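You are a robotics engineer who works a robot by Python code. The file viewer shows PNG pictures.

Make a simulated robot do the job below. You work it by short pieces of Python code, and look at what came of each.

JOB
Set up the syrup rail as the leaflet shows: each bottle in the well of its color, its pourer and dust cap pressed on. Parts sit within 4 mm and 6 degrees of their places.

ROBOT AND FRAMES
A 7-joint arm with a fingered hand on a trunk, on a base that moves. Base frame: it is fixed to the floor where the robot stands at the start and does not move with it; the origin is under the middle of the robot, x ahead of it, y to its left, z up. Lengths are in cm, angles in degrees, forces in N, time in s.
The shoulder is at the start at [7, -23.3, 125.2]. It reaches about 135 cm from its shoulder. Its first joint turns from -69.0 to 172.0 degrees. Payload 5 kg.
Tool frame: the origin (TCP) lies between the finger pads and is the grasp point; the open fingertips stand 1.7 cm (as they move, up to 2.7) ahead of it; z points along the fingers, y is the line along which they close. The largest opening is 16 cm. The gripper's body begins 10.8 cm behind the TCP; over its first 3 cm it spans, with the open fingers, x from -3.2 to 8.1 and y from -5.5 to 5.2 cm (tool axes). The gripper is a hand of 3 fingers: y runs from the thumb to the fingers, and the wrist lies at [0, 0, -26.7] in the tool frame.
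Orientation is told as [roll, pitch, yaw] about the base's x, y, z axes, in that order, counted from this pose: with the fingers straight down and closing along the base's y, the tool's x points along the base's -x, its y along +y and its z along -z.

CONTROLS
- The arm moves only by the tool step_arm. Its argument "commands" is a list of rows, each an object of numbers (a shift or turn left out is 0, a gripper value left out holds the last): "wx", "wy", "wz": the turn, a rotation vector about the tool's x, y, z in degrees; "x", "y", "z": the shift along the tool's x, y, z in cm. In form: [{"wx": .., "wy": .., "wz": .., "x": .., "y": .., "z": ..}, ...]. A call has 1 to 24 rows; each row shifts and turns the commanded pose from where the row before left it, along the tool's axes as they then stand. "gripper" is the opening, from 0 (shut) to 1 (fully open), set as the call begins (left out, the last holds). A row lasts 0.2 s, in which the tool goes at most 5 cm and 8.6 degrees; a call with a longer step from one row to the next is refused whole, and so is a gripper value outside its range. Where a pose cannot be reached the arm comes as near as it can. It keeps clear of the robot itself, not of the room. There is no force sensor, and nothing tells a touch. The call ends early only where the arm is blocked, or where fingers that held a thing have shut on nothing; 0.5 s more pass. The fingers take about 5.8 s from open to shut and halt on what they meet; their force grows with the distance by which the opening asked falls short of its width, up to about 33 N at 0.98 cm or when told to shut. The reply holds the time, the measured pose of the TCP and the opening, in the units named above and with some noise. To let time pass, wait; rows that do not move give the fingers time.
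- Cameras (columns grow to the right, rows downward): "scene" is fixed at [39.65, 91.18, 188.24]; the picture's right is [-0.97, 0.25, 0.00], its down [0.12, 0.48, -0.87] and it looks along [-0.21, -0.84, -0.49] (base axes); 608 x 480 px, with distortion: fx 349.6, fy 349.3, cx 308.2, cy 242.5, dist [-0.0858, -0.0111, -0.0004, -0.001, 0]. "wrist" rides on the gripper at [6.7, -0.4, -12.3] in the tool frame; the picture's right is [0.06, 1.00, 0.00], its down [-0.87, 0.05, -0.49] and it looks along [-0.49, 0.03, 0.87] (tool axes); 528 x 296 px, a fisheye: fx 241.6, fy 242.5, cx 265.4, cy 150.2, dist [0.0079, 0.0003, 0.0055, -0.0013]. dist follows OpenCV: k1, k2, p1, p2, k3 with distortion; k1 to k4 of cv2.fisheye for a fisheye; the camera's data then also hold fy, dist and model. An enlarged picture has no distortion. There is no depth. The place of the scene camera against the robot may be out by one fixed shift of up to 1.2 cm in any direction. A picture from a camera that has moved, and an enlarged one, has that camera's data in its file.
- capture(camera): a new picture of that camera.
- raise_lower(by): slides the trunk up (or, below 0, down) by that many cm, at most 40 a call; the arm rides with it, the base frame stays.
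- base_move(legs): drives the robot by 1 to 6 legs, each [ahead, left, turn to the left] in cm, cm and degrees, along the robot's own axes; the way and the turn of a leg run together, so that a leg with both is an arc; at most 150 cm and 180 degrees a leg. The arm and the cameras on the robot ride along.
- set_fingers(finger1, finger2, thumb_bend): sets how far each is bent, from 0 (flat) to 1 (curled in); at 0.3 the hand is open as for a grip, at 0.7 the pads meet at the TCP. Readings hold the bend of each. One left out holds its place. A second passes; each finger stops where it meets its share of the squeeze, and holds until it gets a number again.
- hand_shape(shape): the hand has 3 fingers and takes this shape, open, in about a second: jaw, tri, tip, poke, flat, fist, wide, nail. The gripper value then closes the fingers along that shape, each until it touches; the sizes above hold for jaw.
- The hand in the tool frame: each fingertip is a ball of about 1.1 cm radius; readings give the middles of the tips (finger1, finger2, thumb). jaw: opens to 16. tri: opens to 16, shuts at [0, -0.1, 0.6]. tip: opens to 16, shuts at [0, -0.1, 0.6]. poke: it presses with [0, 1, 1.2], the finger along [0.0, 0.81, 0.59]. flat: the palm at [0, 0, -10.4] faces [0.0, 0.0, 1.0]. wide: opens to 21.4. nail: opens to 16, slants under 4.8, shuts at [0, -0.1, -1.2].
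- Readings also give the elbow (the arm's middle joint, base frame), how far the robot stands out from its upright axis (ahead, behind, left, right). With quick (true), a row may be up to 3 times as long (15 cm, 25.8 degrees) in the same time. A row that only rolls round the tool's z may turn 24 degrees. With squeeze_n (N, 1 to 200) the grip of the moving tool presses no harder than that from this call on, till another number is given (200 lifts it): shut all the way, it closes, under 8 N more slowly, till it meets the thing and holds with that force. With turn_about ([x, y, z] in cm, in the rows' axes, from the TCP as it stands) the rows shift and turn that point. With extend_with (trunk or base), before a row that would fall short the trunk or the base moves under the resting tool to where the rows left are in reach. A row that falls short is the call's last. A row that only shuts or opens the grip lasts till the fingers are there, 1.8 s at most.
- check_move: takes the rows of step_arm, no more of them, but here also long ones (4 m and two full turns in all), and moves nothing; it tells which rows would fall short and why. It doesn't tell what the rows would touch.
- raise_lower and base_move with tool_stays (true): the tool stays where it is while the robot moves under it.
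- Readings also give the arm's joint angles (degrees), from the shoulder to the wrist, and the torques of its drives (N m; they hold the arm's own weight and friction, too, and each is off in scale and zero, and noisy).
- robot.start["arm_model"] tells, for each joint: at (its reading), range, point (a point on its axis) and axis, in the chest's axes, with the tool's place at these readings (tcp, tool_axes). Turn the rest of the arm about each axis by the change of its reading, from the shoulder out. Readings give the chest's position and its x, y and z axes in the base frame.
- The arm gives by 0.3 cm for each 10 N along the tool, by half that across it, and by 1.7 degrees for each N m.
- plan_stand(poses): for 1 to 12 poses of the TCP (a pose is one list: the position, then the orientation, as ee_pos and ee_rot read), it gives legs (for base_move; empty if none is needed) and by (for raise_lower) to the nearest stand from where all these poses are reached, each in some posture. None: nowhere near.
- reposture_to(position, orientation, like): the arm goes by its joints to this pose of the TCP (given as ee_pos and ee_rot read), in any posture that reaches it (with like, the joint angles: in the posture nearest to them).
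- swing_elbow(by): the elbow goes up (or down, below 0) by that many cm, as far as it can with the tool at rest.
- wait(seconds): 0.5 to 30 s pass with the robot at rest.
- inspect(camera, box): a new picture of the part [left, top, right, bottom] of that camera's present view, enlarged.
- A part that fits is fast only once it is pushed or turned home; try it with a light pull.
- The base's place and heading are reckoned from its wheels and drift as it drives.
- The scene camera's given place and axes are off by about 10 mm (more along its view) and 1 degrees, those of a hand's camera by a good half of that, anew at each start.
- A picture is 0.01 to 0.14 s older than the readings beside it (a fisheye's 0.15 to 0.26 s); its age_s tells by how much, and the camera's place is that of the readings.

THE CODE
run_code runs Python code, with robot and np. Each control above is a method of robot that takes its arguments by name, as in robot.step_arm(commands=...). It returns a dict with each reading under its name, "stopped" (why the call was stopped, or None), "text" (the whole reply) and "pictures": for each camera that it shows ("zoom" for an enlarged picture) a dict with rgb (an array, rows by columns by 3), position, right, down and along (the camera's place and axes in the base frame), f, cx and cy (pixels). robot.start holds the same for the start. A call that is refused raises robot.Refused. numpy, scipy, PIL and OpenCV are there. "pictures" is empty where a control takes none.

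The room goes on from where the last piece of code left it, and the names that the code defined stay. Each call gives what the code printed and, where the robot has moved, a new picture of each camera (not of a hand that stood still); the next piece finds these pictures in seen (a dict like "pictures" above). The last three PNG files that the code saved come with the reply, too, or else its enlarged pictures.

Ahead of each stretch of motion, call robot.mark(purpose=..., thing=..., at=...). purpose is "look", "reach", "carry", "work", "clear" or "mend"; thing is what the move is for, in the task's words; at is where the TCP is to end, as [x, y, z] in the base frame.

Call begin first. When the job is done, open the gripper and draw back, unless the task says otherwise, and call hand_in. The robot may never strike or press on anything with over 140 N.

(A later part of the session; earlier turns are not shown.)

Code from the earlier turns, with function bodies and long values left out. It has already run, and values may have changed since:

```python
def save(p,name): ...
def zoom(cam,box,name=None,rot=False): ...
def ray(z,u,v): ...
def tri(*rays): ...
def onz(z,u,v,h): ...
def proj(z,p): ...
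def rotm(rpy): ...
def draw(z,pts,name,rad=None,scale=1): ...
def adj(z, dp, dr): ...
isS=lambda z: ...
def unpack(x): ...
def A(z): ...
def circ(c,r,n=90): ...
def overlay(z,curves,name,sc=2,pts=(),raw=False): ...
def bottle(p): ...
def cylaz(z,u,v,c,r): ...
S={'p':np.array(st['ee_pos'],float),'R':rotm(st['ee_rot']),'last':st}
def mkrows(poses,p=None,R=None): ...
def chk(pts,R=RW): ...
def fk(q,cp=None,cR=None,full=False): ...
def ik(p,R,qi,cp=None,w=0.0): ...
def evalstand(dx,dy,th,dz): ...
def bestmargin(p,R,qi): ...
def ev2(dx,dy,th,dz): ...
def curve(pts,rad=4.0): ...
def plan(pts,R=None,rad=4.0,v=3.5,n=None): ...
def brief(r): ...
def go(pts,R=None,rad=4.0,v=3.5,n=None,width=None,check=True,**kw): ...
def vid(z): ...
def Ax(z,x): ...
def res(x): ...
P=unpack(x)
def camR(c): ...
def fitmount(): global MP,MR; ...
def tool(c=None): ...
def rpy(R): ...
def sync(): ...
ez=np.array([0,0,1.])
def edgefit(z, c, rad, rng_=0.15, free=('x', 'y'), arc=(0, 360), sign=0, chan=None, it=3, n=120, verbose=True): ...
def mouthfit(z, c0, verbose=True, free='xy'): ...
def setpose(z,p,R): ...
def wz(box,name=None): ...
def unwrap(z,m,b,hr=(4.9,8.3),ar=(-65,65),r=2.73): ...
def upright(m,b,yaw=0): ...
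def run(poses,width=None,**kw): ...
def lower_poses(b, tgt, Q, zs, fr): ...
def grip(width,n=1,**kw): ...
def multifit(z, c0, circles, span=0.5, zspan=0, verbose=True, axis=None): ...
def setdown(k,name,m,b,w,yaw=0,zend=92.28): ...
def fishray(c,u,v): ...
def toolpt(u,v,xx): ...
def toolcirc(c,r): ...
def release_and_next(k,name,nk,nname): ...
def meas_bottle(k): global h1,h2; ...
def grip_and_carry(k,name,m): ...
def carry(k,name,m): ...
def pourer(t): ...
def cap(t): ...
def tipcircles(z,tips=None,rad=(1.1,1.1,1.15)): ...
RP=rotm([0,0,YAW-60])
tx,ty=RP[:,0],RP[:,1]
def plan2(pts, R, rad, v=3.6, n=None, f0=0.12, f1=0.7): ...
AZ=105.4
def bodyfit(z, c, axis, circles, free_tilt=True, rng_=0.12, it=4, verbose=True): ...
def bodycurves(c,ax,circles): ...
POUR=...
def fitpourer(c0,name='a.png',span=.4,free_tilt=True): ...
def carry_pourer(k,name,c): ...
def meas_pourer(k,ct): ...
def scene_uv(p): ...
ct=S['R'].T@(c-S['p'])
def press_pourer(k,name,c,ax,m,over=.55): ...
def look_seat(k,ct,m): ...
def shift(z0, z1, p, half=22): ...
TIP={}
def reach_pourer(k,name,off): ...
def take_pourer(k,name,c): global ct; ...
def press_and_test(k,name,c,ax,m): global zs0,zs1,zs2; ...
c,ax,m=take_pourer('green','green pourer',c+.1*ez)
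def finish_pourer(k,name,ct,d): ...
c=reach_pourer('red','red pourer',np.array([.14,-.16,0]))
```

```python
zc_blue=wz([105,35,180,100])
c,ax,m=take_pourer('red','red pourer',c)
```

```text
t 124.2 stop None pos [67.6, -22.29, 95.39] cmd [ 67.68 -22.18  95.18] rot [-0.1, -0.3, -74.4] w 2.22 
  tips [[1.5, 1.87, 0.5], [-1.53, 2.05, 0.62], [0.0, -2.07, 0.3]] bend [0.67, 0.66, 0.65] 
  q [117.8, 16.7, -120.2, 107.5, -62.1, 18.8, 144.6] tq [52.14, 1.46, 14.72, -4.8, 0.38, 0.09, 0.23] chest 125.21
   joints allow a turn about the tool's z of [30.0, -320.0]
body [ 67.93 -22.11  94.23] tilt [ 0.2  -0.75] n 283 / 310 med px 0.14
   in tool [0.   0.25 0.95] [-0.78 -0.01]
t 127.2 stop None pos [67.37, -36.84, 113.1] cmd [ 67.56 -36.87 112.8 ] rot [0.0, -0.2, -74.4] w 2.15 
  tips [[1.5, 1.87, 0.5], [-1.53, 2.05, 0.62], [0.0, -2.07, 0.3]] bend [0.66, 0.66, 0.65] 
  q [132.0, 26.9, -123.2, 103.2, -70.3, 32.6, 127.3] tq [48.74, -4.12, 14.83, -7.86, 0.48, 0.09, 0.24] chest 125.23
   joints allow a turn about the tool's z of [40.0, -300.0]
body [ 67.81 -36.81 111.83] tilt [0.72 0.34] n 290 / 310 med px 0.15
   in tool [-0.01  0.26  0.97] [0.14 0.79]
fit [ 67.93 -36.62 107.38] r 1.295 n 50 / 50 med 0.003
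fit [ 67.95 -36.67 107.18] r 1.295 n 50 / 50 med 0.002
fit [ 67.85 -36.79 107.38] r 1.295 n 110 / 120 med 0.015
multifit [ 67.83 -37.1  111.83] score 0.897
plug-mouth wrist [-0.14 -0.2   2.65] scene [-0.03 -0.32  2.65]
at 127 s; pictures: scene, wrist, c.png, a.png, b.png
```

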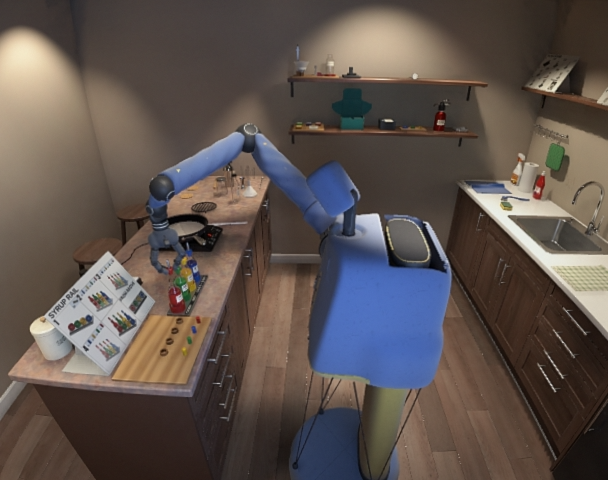

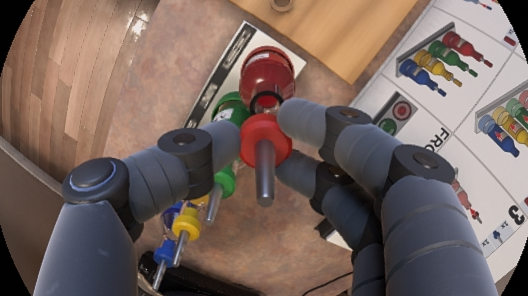

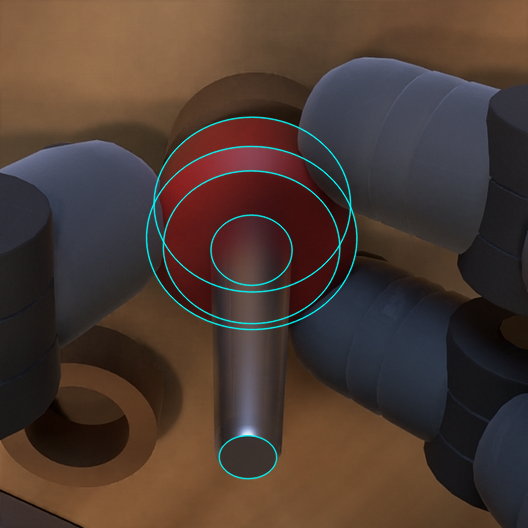

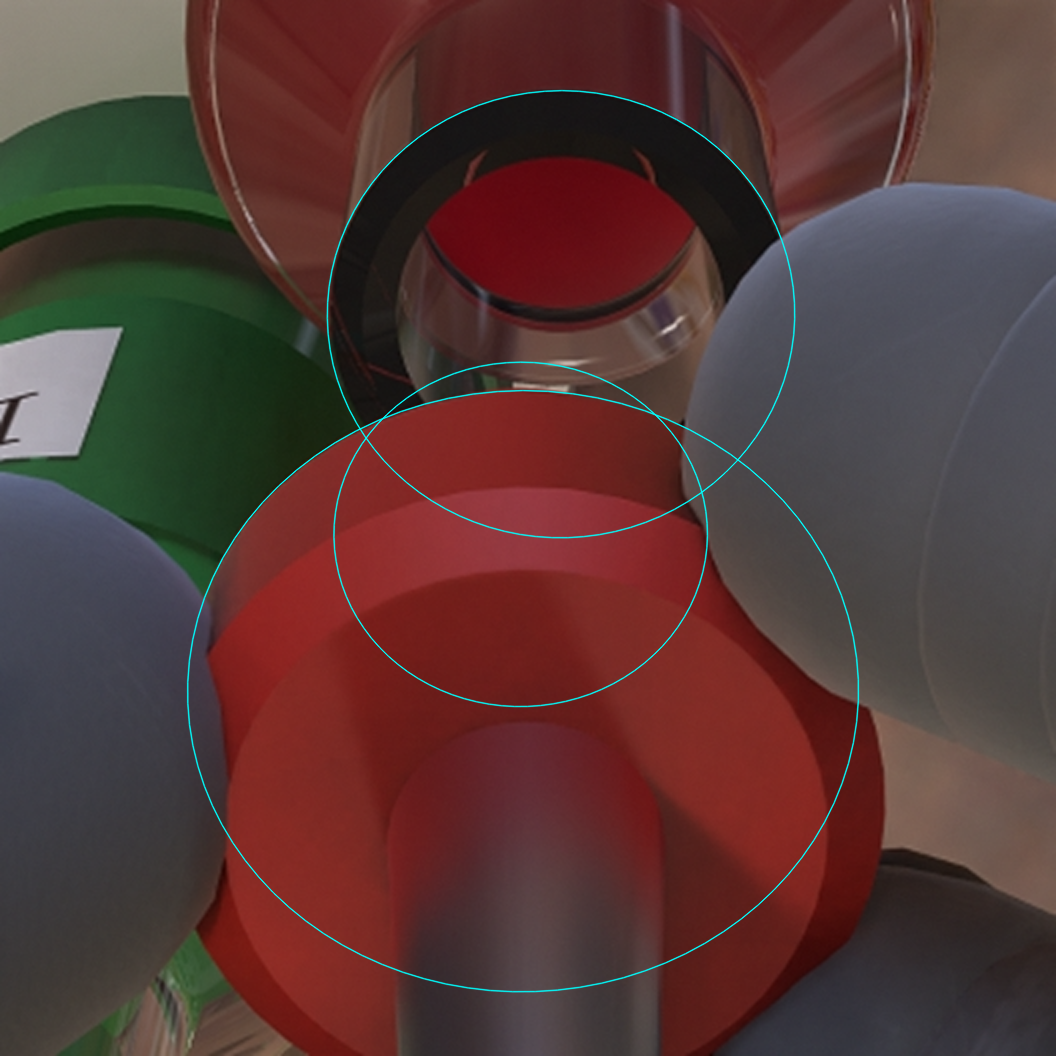

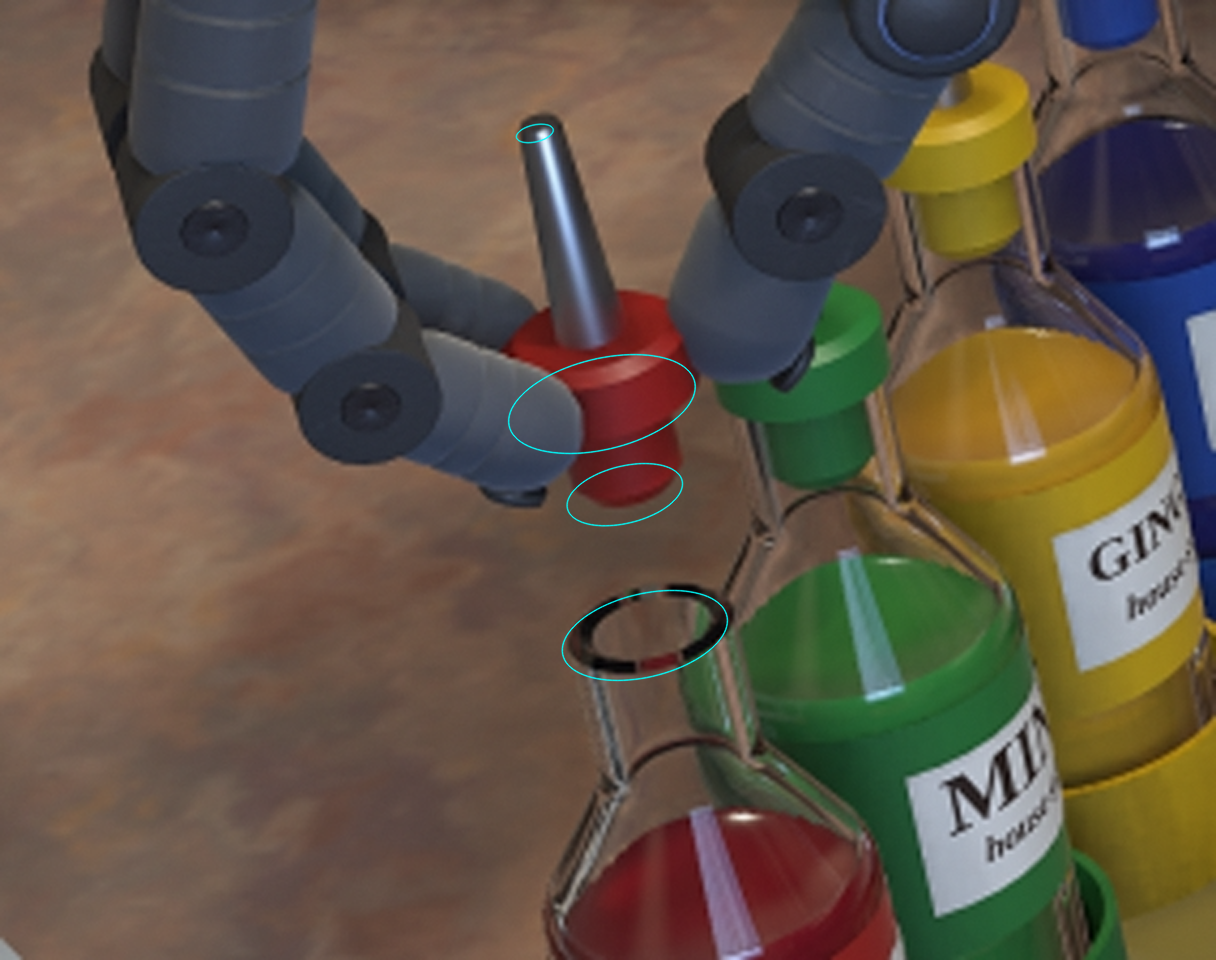

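```python
press_and_test('red','red pourer',c,ax,np.array([67.94,-36.68,107.27]))
```

```text
t 129.8 stop None pos [67.5, -36.7, 108.39] cmd [ 67.68 -36.74 107.69] rot [0.8, 0.1, -74.6] w 2.19 
  tips [[1.62, 1.84, 0.47], [-1.48, 1.84, 0.47], [0.0, -1.94, 0.35]] bend [0.67, 0.66, 0.65] 
  q [128.6, 27.6, -123.5, 104.8, -67.6, 28.4, 129.3] tq [40.07, -6.78, 10.74, -4.86, 1.24, -0.09, 0.14] chest 125.15
   joints allow a turn about the tool's z of [40.0, -310.0]
body [ 67.93 -36.7  106.8 ] tilt [0.15 0.44] n 284 / 310 med px 0.14
   in tool [-0.02  0.24  0.89] [0.52 1.05]
multifit [ 67.92 -36.86  94.65] score 1.277
collar over rim 12.148926249383479 by reading 107.50247667813206
t 131.0 stop None pos [67.55, -36.77, 108.79] cmd [ 67.68 -36.74 108.79] rot [0.7, 0.1, -74.6] w 2.13 
  tips [[1.62, 1.84, 0.47], [-1.47, 1.83, 0.52], [0.0, -1.94, 0.35]] bend [0.66, 0.66, 0.65] 
  q [128.9, 27.7, -123.1, 104.8, -68.1, 28.8, 129.2] tq [52.52, -5.05, 16.48, -8.41, 0.36, 0.02, 0.17] chest 125.12
   joints allow a turn about the tool's z of [40.0, -310.0]
label rise (np.float64(0.29), 0.99) tip rise (np.float64(0.28), 0.99)
at 131 s; pictures: scene, wrist, a.png, b.png, c.png
```

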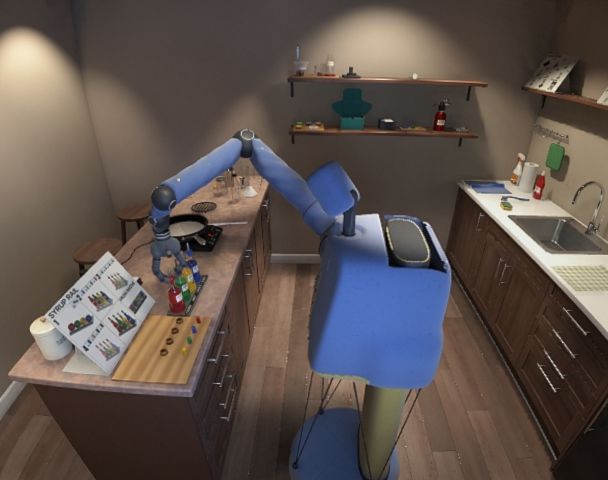

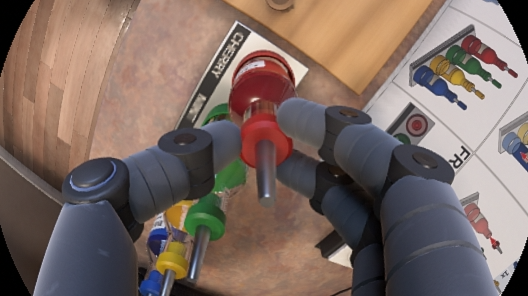

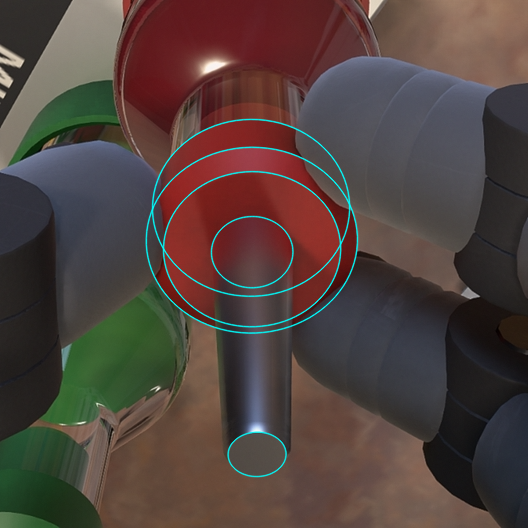

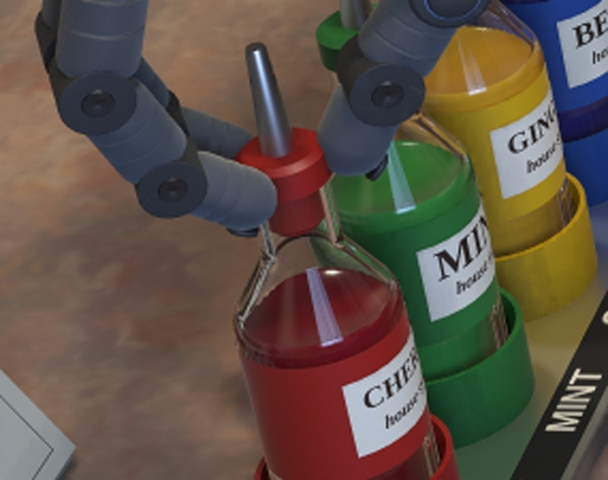

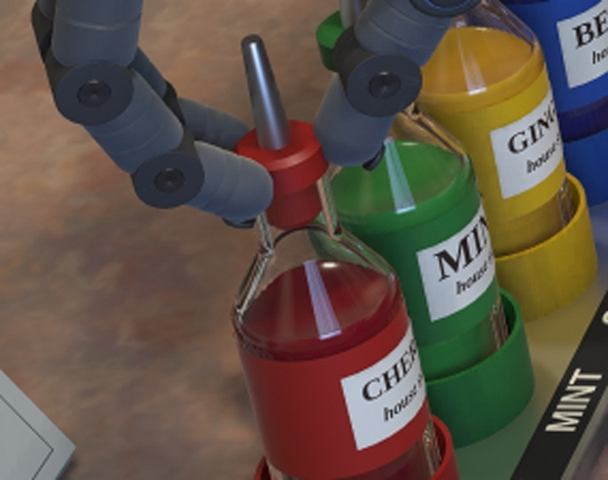

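```python
finish_pourer('red','red pourer',ct,.5)
cb=multifit(zc_blue,P['c_blue']+[.1,-.15,-.05],[(.55,0,0,360),(.75,-.2,0,360)],span=.5)
g=cb-.40*ty;g[2]=94.62
robot.mark(purpose='reach',thing='blue dust cap',at=g.tolist())
p=S['p'];poses=plan([[p[0],p[1],117],[g[0],g[1],116],g],RP,[2.2,9],v=3.6)
c_=robot.check_move(commands=mkrows(poses));assert 'every row' in c_['text'],c_['text']
run(poses,width=3.4)
q1=wz([215,95,315,195],'c.png');u,v=scene_uv(cb);qs=zoom('scene',[u-18,v-16,u+18,v+13],'b.png')
overlay(q1,cap(cb),'a.png')
```

```text
t 132.0 stop None pos [67.57, -36.64, 108.32] cmd [ 67.68 -36.74 108.29] rot [0.7, 0.1, -74.6] w 2.13 
  tips [[1.62, 1.84, 0.47], [-1.47, 1.83, 0.52], [-0.01, -2.0, 0.33]] bend [0.67, 0.66, 0.65] 
  q [128.7, 27.8, -123.2, 104.9, -68.0, 28.5, 129.2] tq [50.6, -5.18, 14.82, -7.74, 0.43, 0.15, 0.12] chest 125.13
   joints allow a turn about the tool's z of [40.0, -310.0]
t 133.1 stop None pos [67.66, -36.6, 108.39] cmd [ 67.68 -36.74 108.29] rot [0.7, 0.1, -74.6] w 4.64 
  tips [[1.5, 3.22, 0.62], [-1.54, 3.27, 0.54], [-0.05, -3.53, 0.52]] bend [0.59, 0.59, 0.58] 
  q [128.7, 27.7, -123.1, 104.8, -68.0, 28.5, 129.2] tq [49.39, -4.43, 14.85, -6.97, 0.39, 0.07, 0.11] chest 125.13
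   joints allow a turn about the tool's z of [40.0, -310.0]
body [ 67.78 -36.85 107.3 ] tilt [-0.21 -0.  ] n 304 / 310 med px 0.14
   in tool [-0.13  0.05  0.99] [0.19 0.58]
multifit [ 60.25 -20.16  95.14] score 0.921
t 137.2 stop None pos [59.68, -20.26, 94.77] cmd [ 59.86 -20.27  94.62] rot [0.0, -0.1, -74.5] w 3.47 
  tips [[1.51, 2.68, 0.59], [-1.53, 2.8, 0.74], [-0.05, -2.91, 0.36]] bend [0.62, 0.61, 0.61] 
  q [118.6, 19.0, -118.4, 118.6, -61.5, 15.0, 152.9] tq [48.04, 0.53, 14.87, -3.88, 0.5, 0.1, 0.14] chest 125.13
   joints allow a turn about the tool's z of [20.0, -330.0]
at 137 s; pictures: scene, wrist, c.png, b.png, a.png
```

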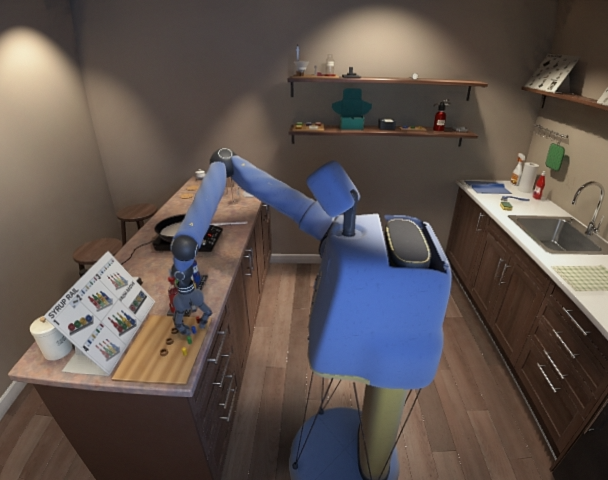

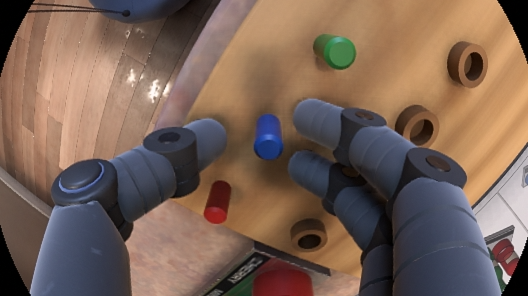

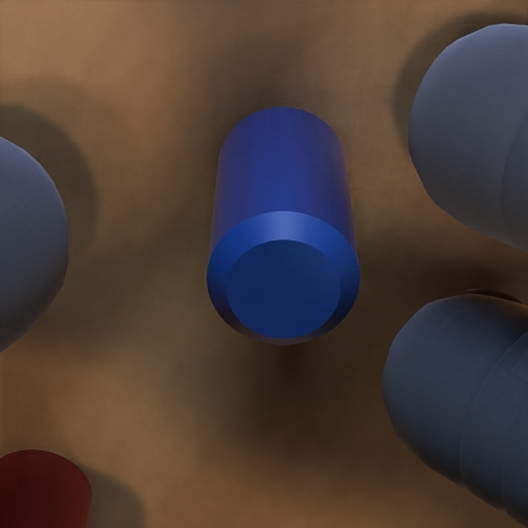

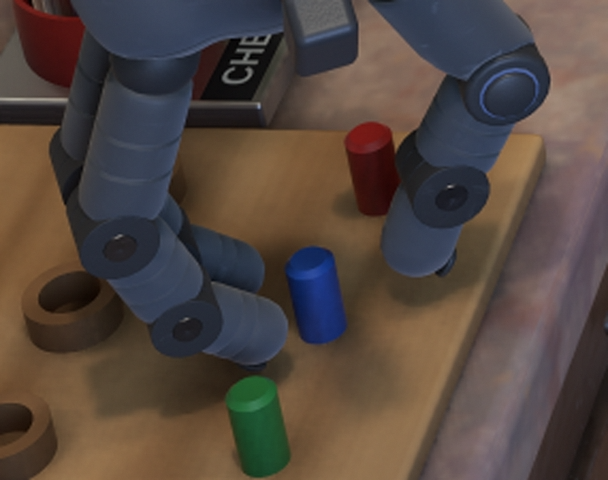

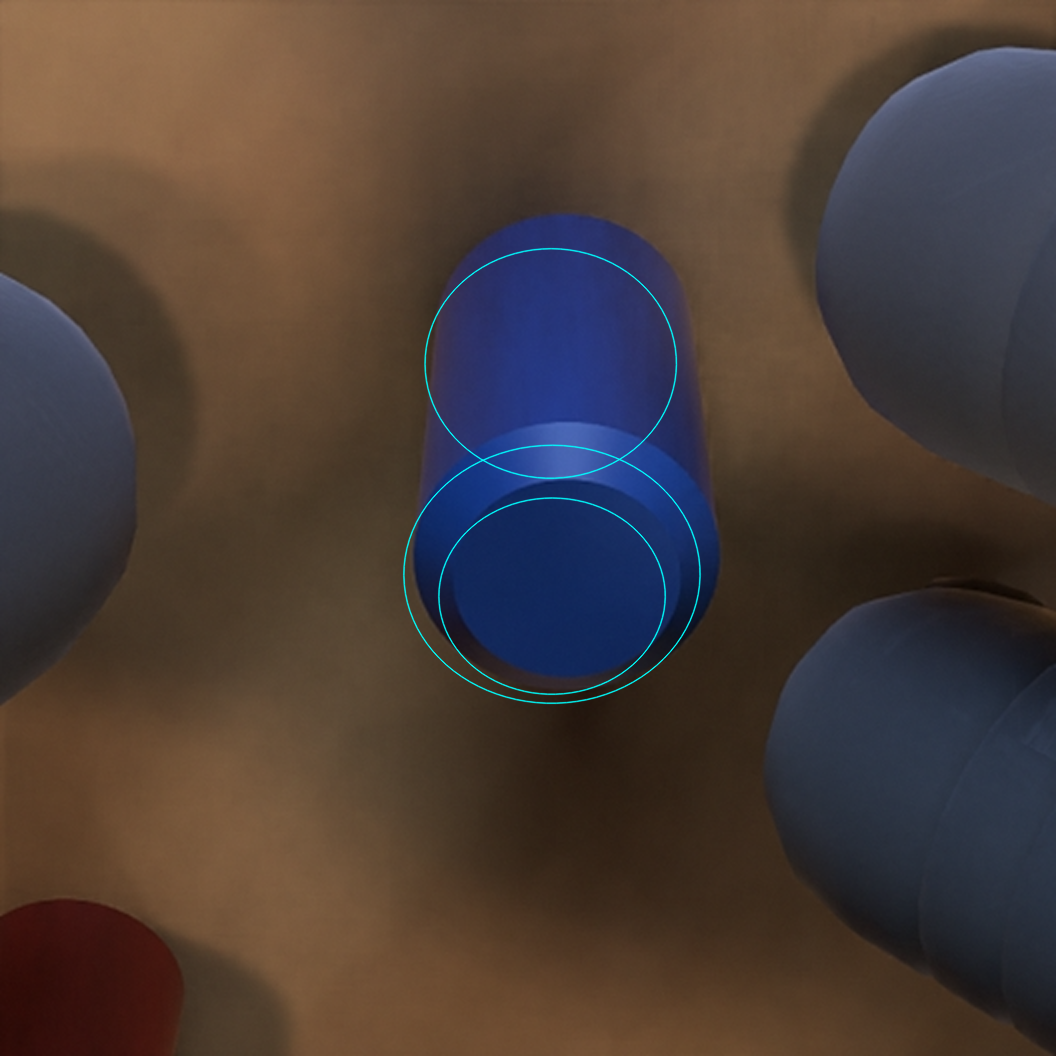

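```python
c1,r1=edgefit(q1,cb+.1*tx+.07*ty,.55,rng_=.08,free='xyr')
c2,r2=edgefit(q1,c1-.2*ez,.75,rng_=.06,free='zr',arc=(AZ-140,AZ+140))
c3,r3=edgefit(q1,c1-2.8*ez,r2,rng_=.1,free='z',arc=(AZ-75,AZ+75))
print(S['R'].T@(c1-S['p']))
overlay(q1,[circ(c1,r1),circ(c2,r2),circ(c3,r3)]+tipcircles(q1,rad=(1,1,1.05)),'a.png')
```

```text
fit [ 60.28 -20.05  95.14] r 0.550 n 119 / 120 med 0.000
fit [ 60.28 -20.05  94.93] r 0.752 n 94 / 94 med 0.002
fit [ 60.28 -20.05  92.21] r 0.752 n 50 / 50 med 0.003
[ 0.1   0.46 -0.52]
at 137 s; pictures: a.png
```

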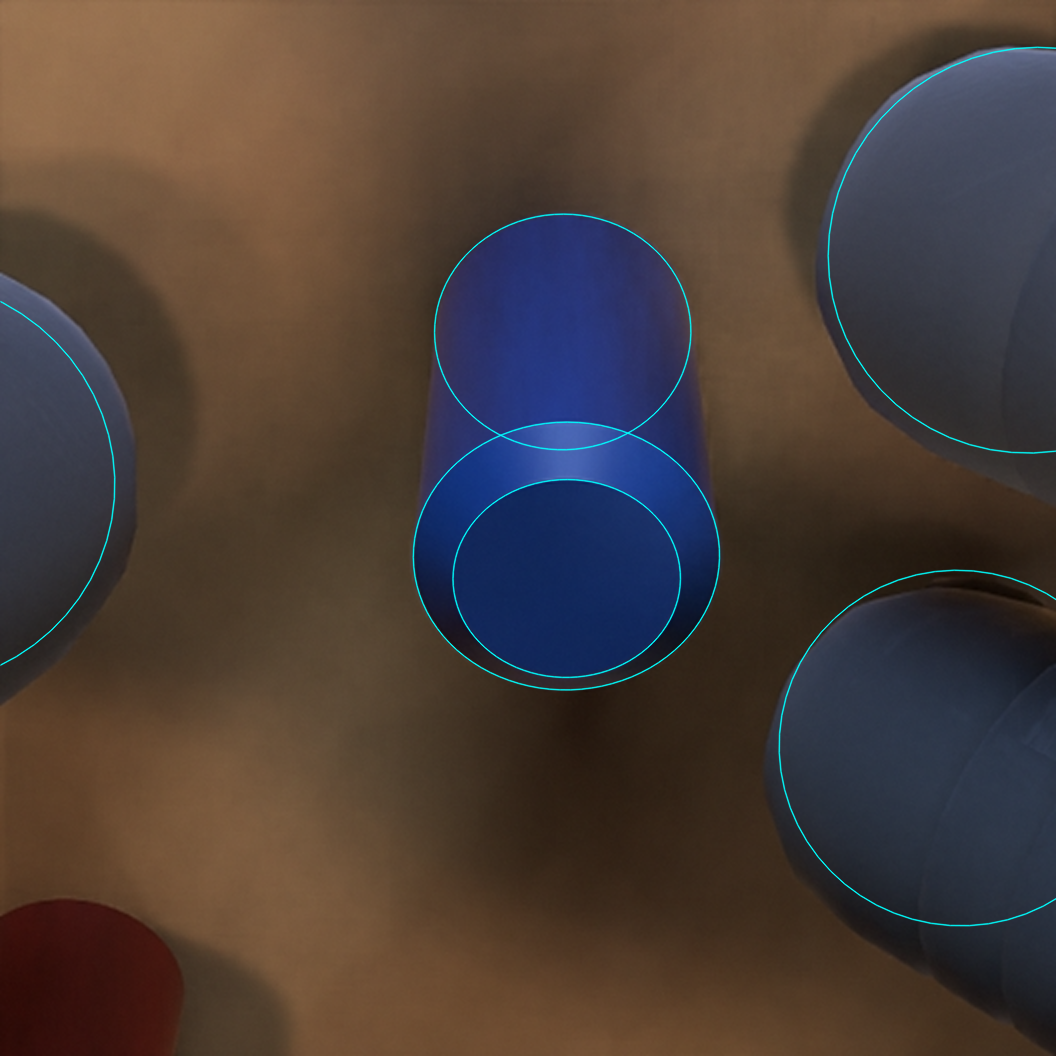

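```python
# cap origin: middle of its top
CAP=[(.55,0,0,360),(.752,-.21,AZ-140,AZ+140),(.752,-2.93,AZ-30,AZ+80)]
def fitcap(c0,name='a.png',span=.4,free_tilt=True,bspan=.5):
    z=wz([228,105,308,185])
    c=multifit(z,c0,CAP[:2],span=span,verbose=False)
    c,_=bodyfit(z,c,ez,CAP[:2],free_tilt=False,rng_=.06,verbose=False);ax=ez
    if free_tilt:
        t=multifit(z,c-2.93*ez,[(.752,0,AZ-30,AZ+90)],span=bspan,verbose=False);ax=(c-t)/np.linalg.norm(t-c)
    c,ax=bodyfit(z,c,ax,CAP,free_tilt=free_tilt,rng_=.06)
    print('   in tool',S['R'].T@(c-S['p']),np.degrees(S['R'].T@ax)[:2])
    overlay(z,bodycurves(c,ax,CAP),name,sc=1)
    return c,ax,z
tp=c1-S['R']@np.array([-.01,.41,-.55])
r=run([((S['p']+tp)/2,RP)]+[(tp,RP)]*6,width=0)
c,ax,z=fitcap(c1)
u,v=scene_uv(cb);qs=zoom('scene',[u-18,v-16,u+18,v+13],'b.png');z=wz([205,85,330,200],'c.png')
```

```text
t 140.3 stop None pos [59.81, -20.14, 94.7] cmd [ 59.88 -20.15  94.59] rot [0.1, 0.0, -74.5] w 0.0 
  tips [[1.47, 0.17, 0.3], [-1.56, 0.76, 0.62], [-0.06, -0.35, 0.05]] bend [0.74, 0.71, 0.73] 
  q [118.5, 18.9, -118.3, 118.5, -61.5, 14.9, 153.0] tq [49.68, 0.65, 14.61, -4.13, 0.4, 0.17, 0.2] chest 125.13
   joints allow a turn about the tool's z of [20.0, -330.0]
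body [ 60.16 -20.47  95.06] tilt [-0.25  6.75] n 148 / 188 med px 1.71
   in tool [-0.39  0.18 -0.47] [6.58 1.55]
at 140 s; pictures: scene, wrist, a.png, b.png, c.png
```

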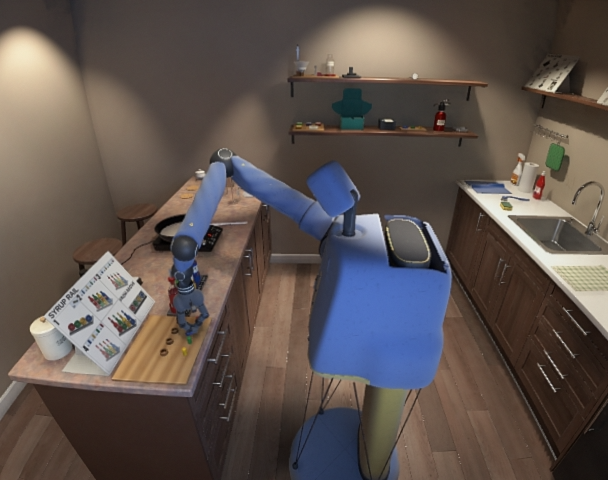

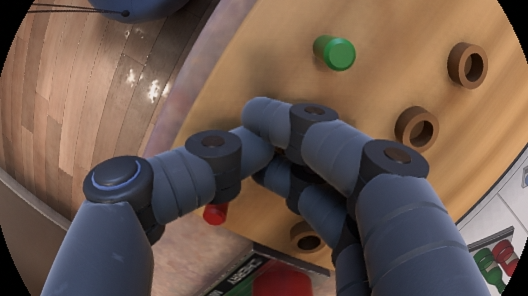

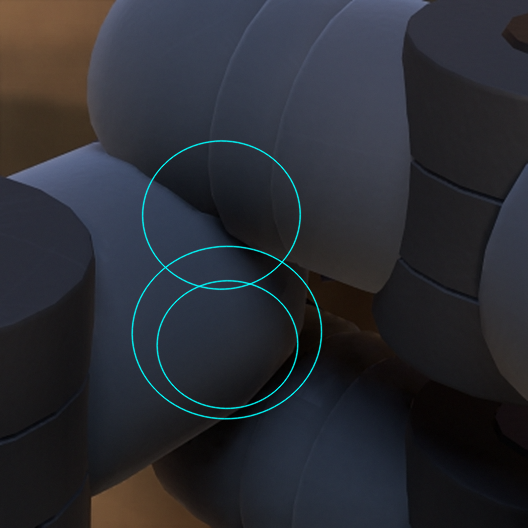

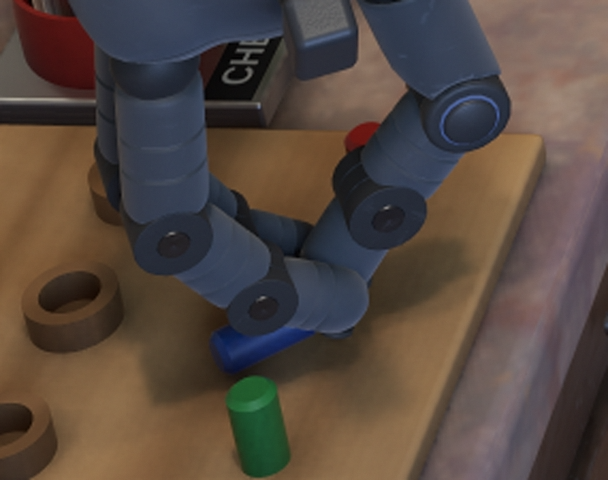

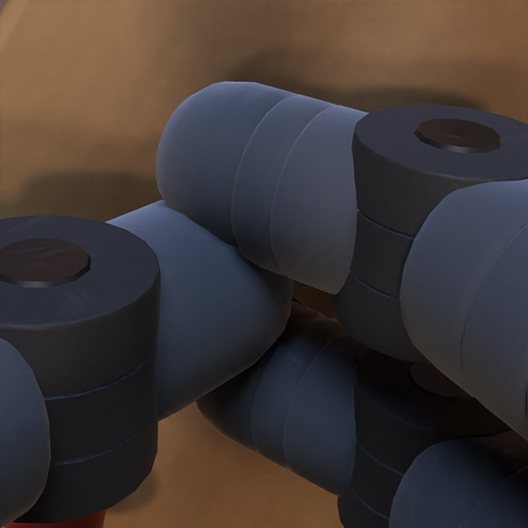

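```python
robot.mark(purpose='mend',thing='blue dust cap (tipped over on the board)',at=(S['p']+7*ez).tolist())
go([S['p']+7*ez],n=6)
z=wz([215,35,335,135],'a.png');u,v=scene_uv(cb);qs=zoom('scene',[u-18,v-14,u+18,v+15],'b.png')
```

```text
t 142.0 stop None pos [59.75, -20.13, 101.78] cmd [ 59.88 -20.15 101.59] rot [0.1, 0.0, -74.5] w 0.0 
  tips [[1.52, 0.78, 0.68], [-1.66, 0.75, 0.61], [0.03, -1.27, 0.51]] bend [0.71, 0.71, 0.7] 
  q [123.4, 20.1, -115.3, 118.4, -64.1, 21.2, 152.4] tq [47.02, 0.22, 14.04, -5.53, 0.33, 0.17, 0.11] chest 125.17
   joints allow a turn about the tool's z of [20.0, -330.0]
at 142 s; pictures: scene, wrist, a.png, b.png
```

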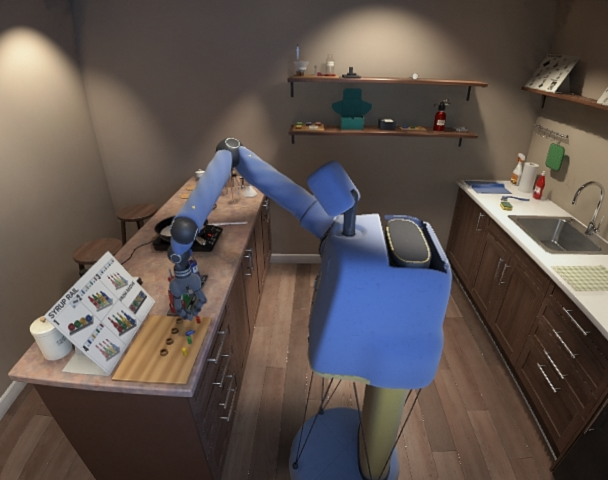

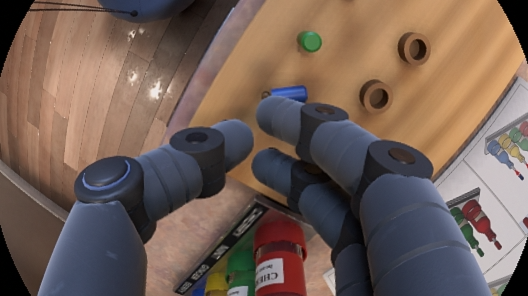

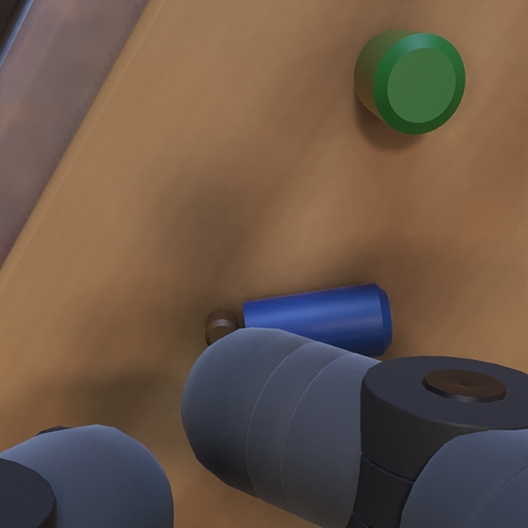

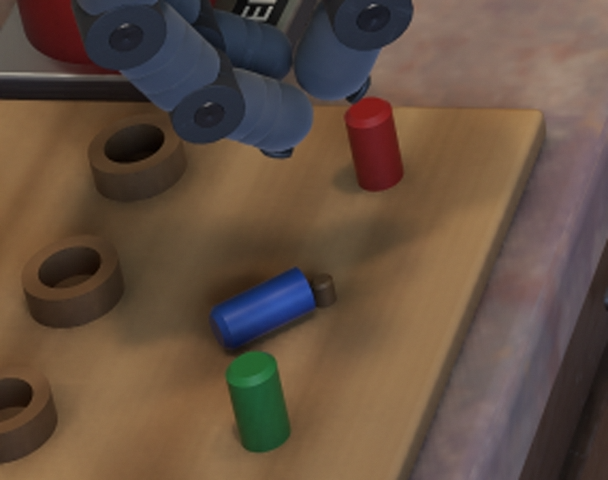

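```python
cg=multifit(z,P['c_green']+[.15,-.1,-.05],CAP[:2],span=.4)
e1=onz(z,388,320,92.95);e2=onz(z,246,334,92.95);print('lying cap ends',e1,e2,'in tool about green',RP.T@(e1-cg),RP.T@(e2-cg))
print(onz(A(qs),222,330,93.15),onz(A(qs),305,290,93.15))
PIN=np.array([.77,0.02,-.78])   # top of the cap in the tool frame
g=cg-RP@PIN
robot.mark(purpose='reach',thing='green dust cap',at=g.tolist())
go([[g[0],g[1],101],g],RP,rad=3.5,n=9,width=3.2)
c,ax,z=fitcap(cg,free_tilt=False)
u,v=scene_uv(cg);qs=zoom('scene',[u-18,v-16,u+18,v+13],'b.png')
```

```text
multifit [ 61.68 -14.46  95.14] score 0.937
lying cap ends [ 63.09 -18.22  92.95] [ 60.26 -19.53  92.95] in tool about green [-4.    0.36  2.19] [-4.51 -2.71  2.19]
[ 63.09 -18.49  93.15] [ 60.66 -19.74  93.15]
t 144.1 stop None pos [61.84, -15.04, 94.45] cmd [ 61.87 -15.21  94.36] rot [0.0, -0.1, -74.5] w 3.09 
  tips [[1.52, 2.63, 0.73], [-1.5, 2.68, 0.73], [0.06, -2.75, 0.56]] bend [0.62, 0.62, 0.62] 
  q [117.3, 13.8, -116.6, 115.0, -61.6, 15.8, 155.3] tq [50.63, 3.21, 14.84, -4.05, 0.46, 0.06, 0.2] chest 125.15
   joints allow a turn about the tool's z of [20.0, -330.0]
body [ 61.75 -14.44  94.86] tilt [0. 0.] n 181 / 188 med px 0.25
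   in tool [ 0.77  0.09 -0.5 ] [0. 0.]
at 144 s; pictures: scene, wrist, a.png, b.png
```

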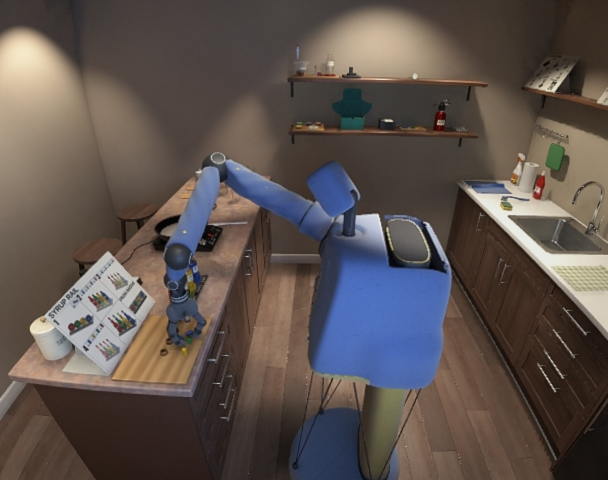

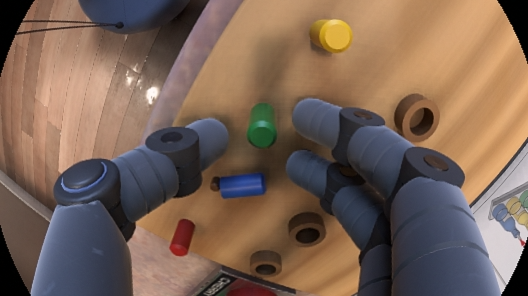

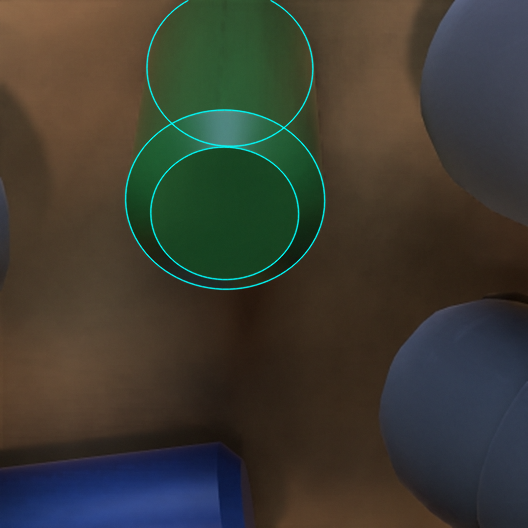

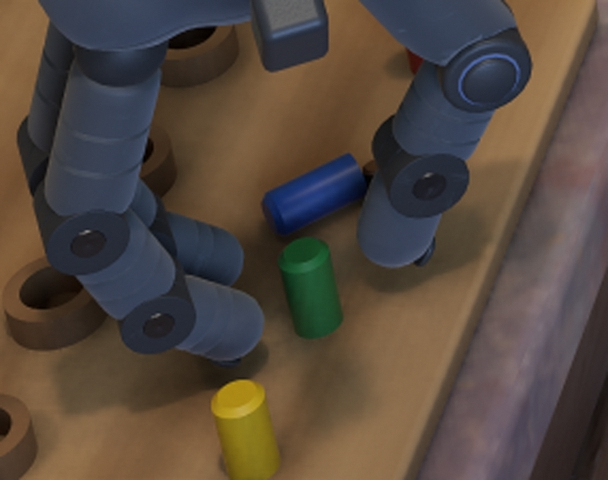

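```python
CAP=[(.55,0,0,360),(.752,-.21,AZ-140,AZ+140),(.752,-2.93,AZ-40,AZ+80)]
def fitcap(c0,name='a.png',span=.4,free_tilt=True,bspan=.5):
    z=wz([222,85,302,165])
    c=multifit(z,c0,CAP[:2],span=span,verbose=False)
    c,_=bodyfit(z,c,ez,CAP[:2],free_tilt=False,rng_=.06,verbose=False);ax=ez
    if free_tilt:
        t=multifit(z,c-2.93*ez,[(.752,0,AZ-30,AZ+90)],span=bspan,verbose=False);ax=(c-t)/np.linalg.norm(t-c)
    c,ax=bodyfit(z,c,ax,CAP,free_tilt=free_tilt,rng_=.06)
    print('   in tool',S['R'].T@(c-S['p']),np.degrees(S['R'].T@ax)[:2])
    overlay(z,bodycurves(c,ax,CAP),name,sc=1)
    return c,ax,z
c,ax,z=fitcap(cg,free_tilt=False)
zlie=wz([200,150,280,220]);zc_yel=wz([295,5,370,70])
d=c-S['R']@PIN-S['p'];print(d)
assert np.linalg.norm(d[:2])<.15
r=robot.set_fingers(finger1=.69,thumb_bend=.69);S['last']=r;brief(r)
c,ax,z=fitcap(c)
qs=zoom('scene',[u-18,v-16,u+18,v+13],'b.png')
```

```text
body [ 61.75 -14.44  94.87] tilt [0. 0.] n 190 / 190 med px 0.02
   in tool [ 0.77  0.09 -0.51] [0. 0.]
[ 0.07  0.02 -0.27]
t 145.3 stop None pos [61.85, -15.03, 94.5] cmd [ 61.87 -15.21  94.36] rot [0.1, 0.0, -74.6] w 1.69 
  tips [[1.52, 1.35, 0.63], [-1.5, 2.68, 0.73], [-0.01, -1.48, 0.64]] bend [0.68, 0.62, 0.69] 
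  q [117.3, 13.8, -116.5, 115.0, -61.6, 15.8, 155.3] tq [49.57, 2.97, 14.33, -3.47, 0.24, 0.38, 0.16] chest 125.15
body [ 61.65 -14.48  95.16] tilt [-0.02  0.08] n 185 / 190 med px 0.25
   in tool [ 0.76 -0.01 -0.8 ] [0.08 0.01]
at 145 s; pictures: scene, wrist, a.png, b.png
```

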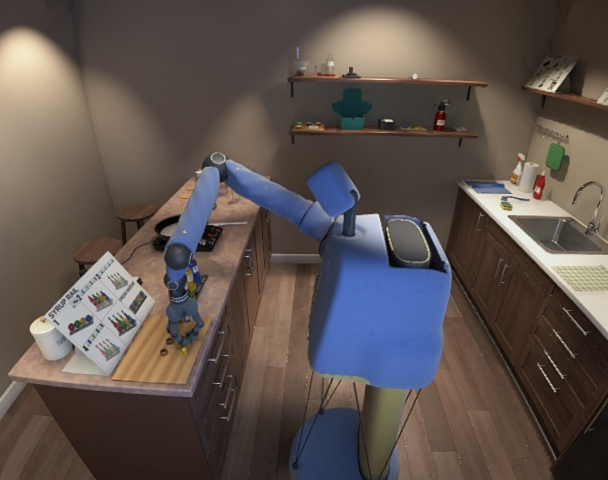

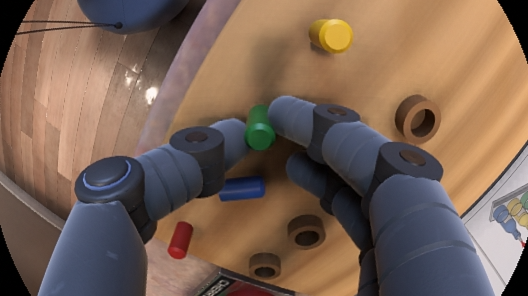

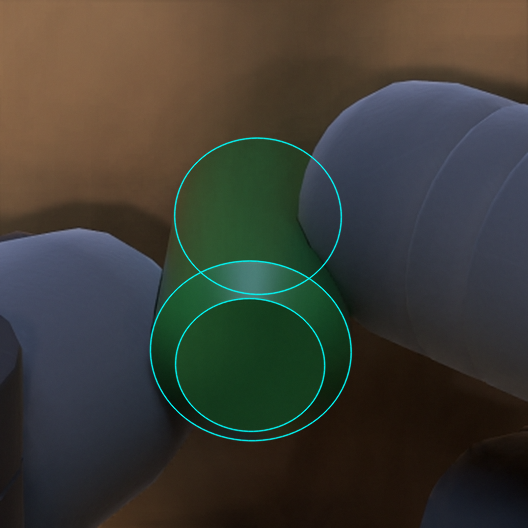

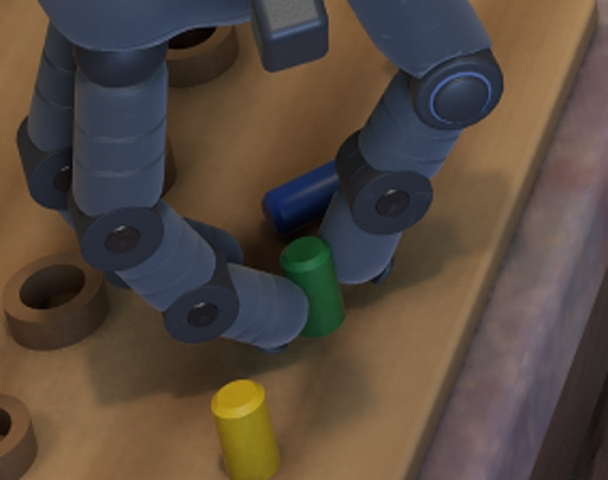

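```python
print(TIP)
def carry_cap(k,name,c,hi=118):
    t=TIP[k]-(c-S['p']);t[2]=116.3
    robot.mark(purpose='carry',thing=name,at=[t[0],t[1],112.4])
    p=S['p'];d=abs(p[1]+36.8)
    poses=plan([[p[0],p[1],hi],[t[0],t[1],hi],t],RP,rad=[min(9,d-5),1.5],v=3.7)
    if len(poses)>23: poses=plan([[p[0],p[1],hi],[t[0],t[1],hi],t],RP,rad=[min(9,d-5),1.5],n=23)
    poses.append(poses[-1])
    c_=robot.check_move(commands=mkrows(poses));assert 'every row' in c_['text'],c_['text']
    run(poses)
def meas_cap(k,ct):
    c,ax,z=fitcap(S['p']+S['R']@ct,name='c.png')
    z=wz([222,70,302,150]);c0=TIP[k].copy();c0[2]=107.36
    PV=[(1.445,1.01,AZ-30,AZ+110),(1.195,1.22,AZ-30,AZ+110),(1.445,0,AZ-25,AZ+70),(.55,1.22,AZ-60,AZ+90)]
    pc=multifit(z,c0,PV,span=.5,verbose=False);print('fixed z',pc)
    pc2,_=bodyfit(z,pc,ez,PV,free_tilt=False,rng_=.06)
    cs=bodycurves(c,ax,CAP)+bodycurves(pc,ez,POUR)
    overlay(z,cs,'a.png')
    u,v=scene_uv(TIP[k]);zs=zoom('scene',[u-16,v-13,u+16,v+13]);overlay(zs,cs,'b.png')
    print('opening-tip',c-2.93*ax-pc-5.22*ez,c-2.93*ax-pc2-5.22*ez)
    return c,ax,pc+5.22*ez,pc2+5.22*ez
ct=S['R'].T@(c-S['p'])
carry_cap('green','green dust cap',c)
c,ax,t1,t2=meas_cap('green',ct)
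```

```text
{'blue': array([ 62.03, -58.34, 112.58]), 'yel': array([ 64.05, -51.27, 112.56]), 'green': array([ 66.03, -44.06, 112.47]), 'red': array([ 67.76, -36.85, 112.52])}
t 149.9 stop None pos [66.2, -44.93, 116.4] cmd [ 66.24 -44.79 116.3 ] rot [0.1, -0.1, -74.5] w 1.69 
  tips [[1.52, 1.35, 0.63], [-1.5, 2.68, 0.73], [-0.01, -1.48, 0.64]] bend [0.69, 0.62, 0.69] 
  q [135.4, 31.3, -126.5, 100.4, -73.8, 34.8, 118.0] tq [46.95, -8.01, 13.57, -8.26, 0.46, -0.01, 0.08] chest 125.19
   joints allow a turn about the tool's z of [50.0, -290.0]
body [ 66.   -44.04 117.09] tilt [0.74 0.86] n 187 / 190 med px 0.25
   in tool [ 0.78 -0.04 -0.79] [0.63 0.95]
fixed z [ 66.1  -44.07 107.36]
body [ 66.1  -44.09 107.27] tilt [0. 0.] n 129 / 132 med px 0.16
opening-tip [-0.14 -0.01  1.58] [-0.14  0.01  1.68]
at 150 s; pictures: scene, wrist, c.png, a.png, b.png
```

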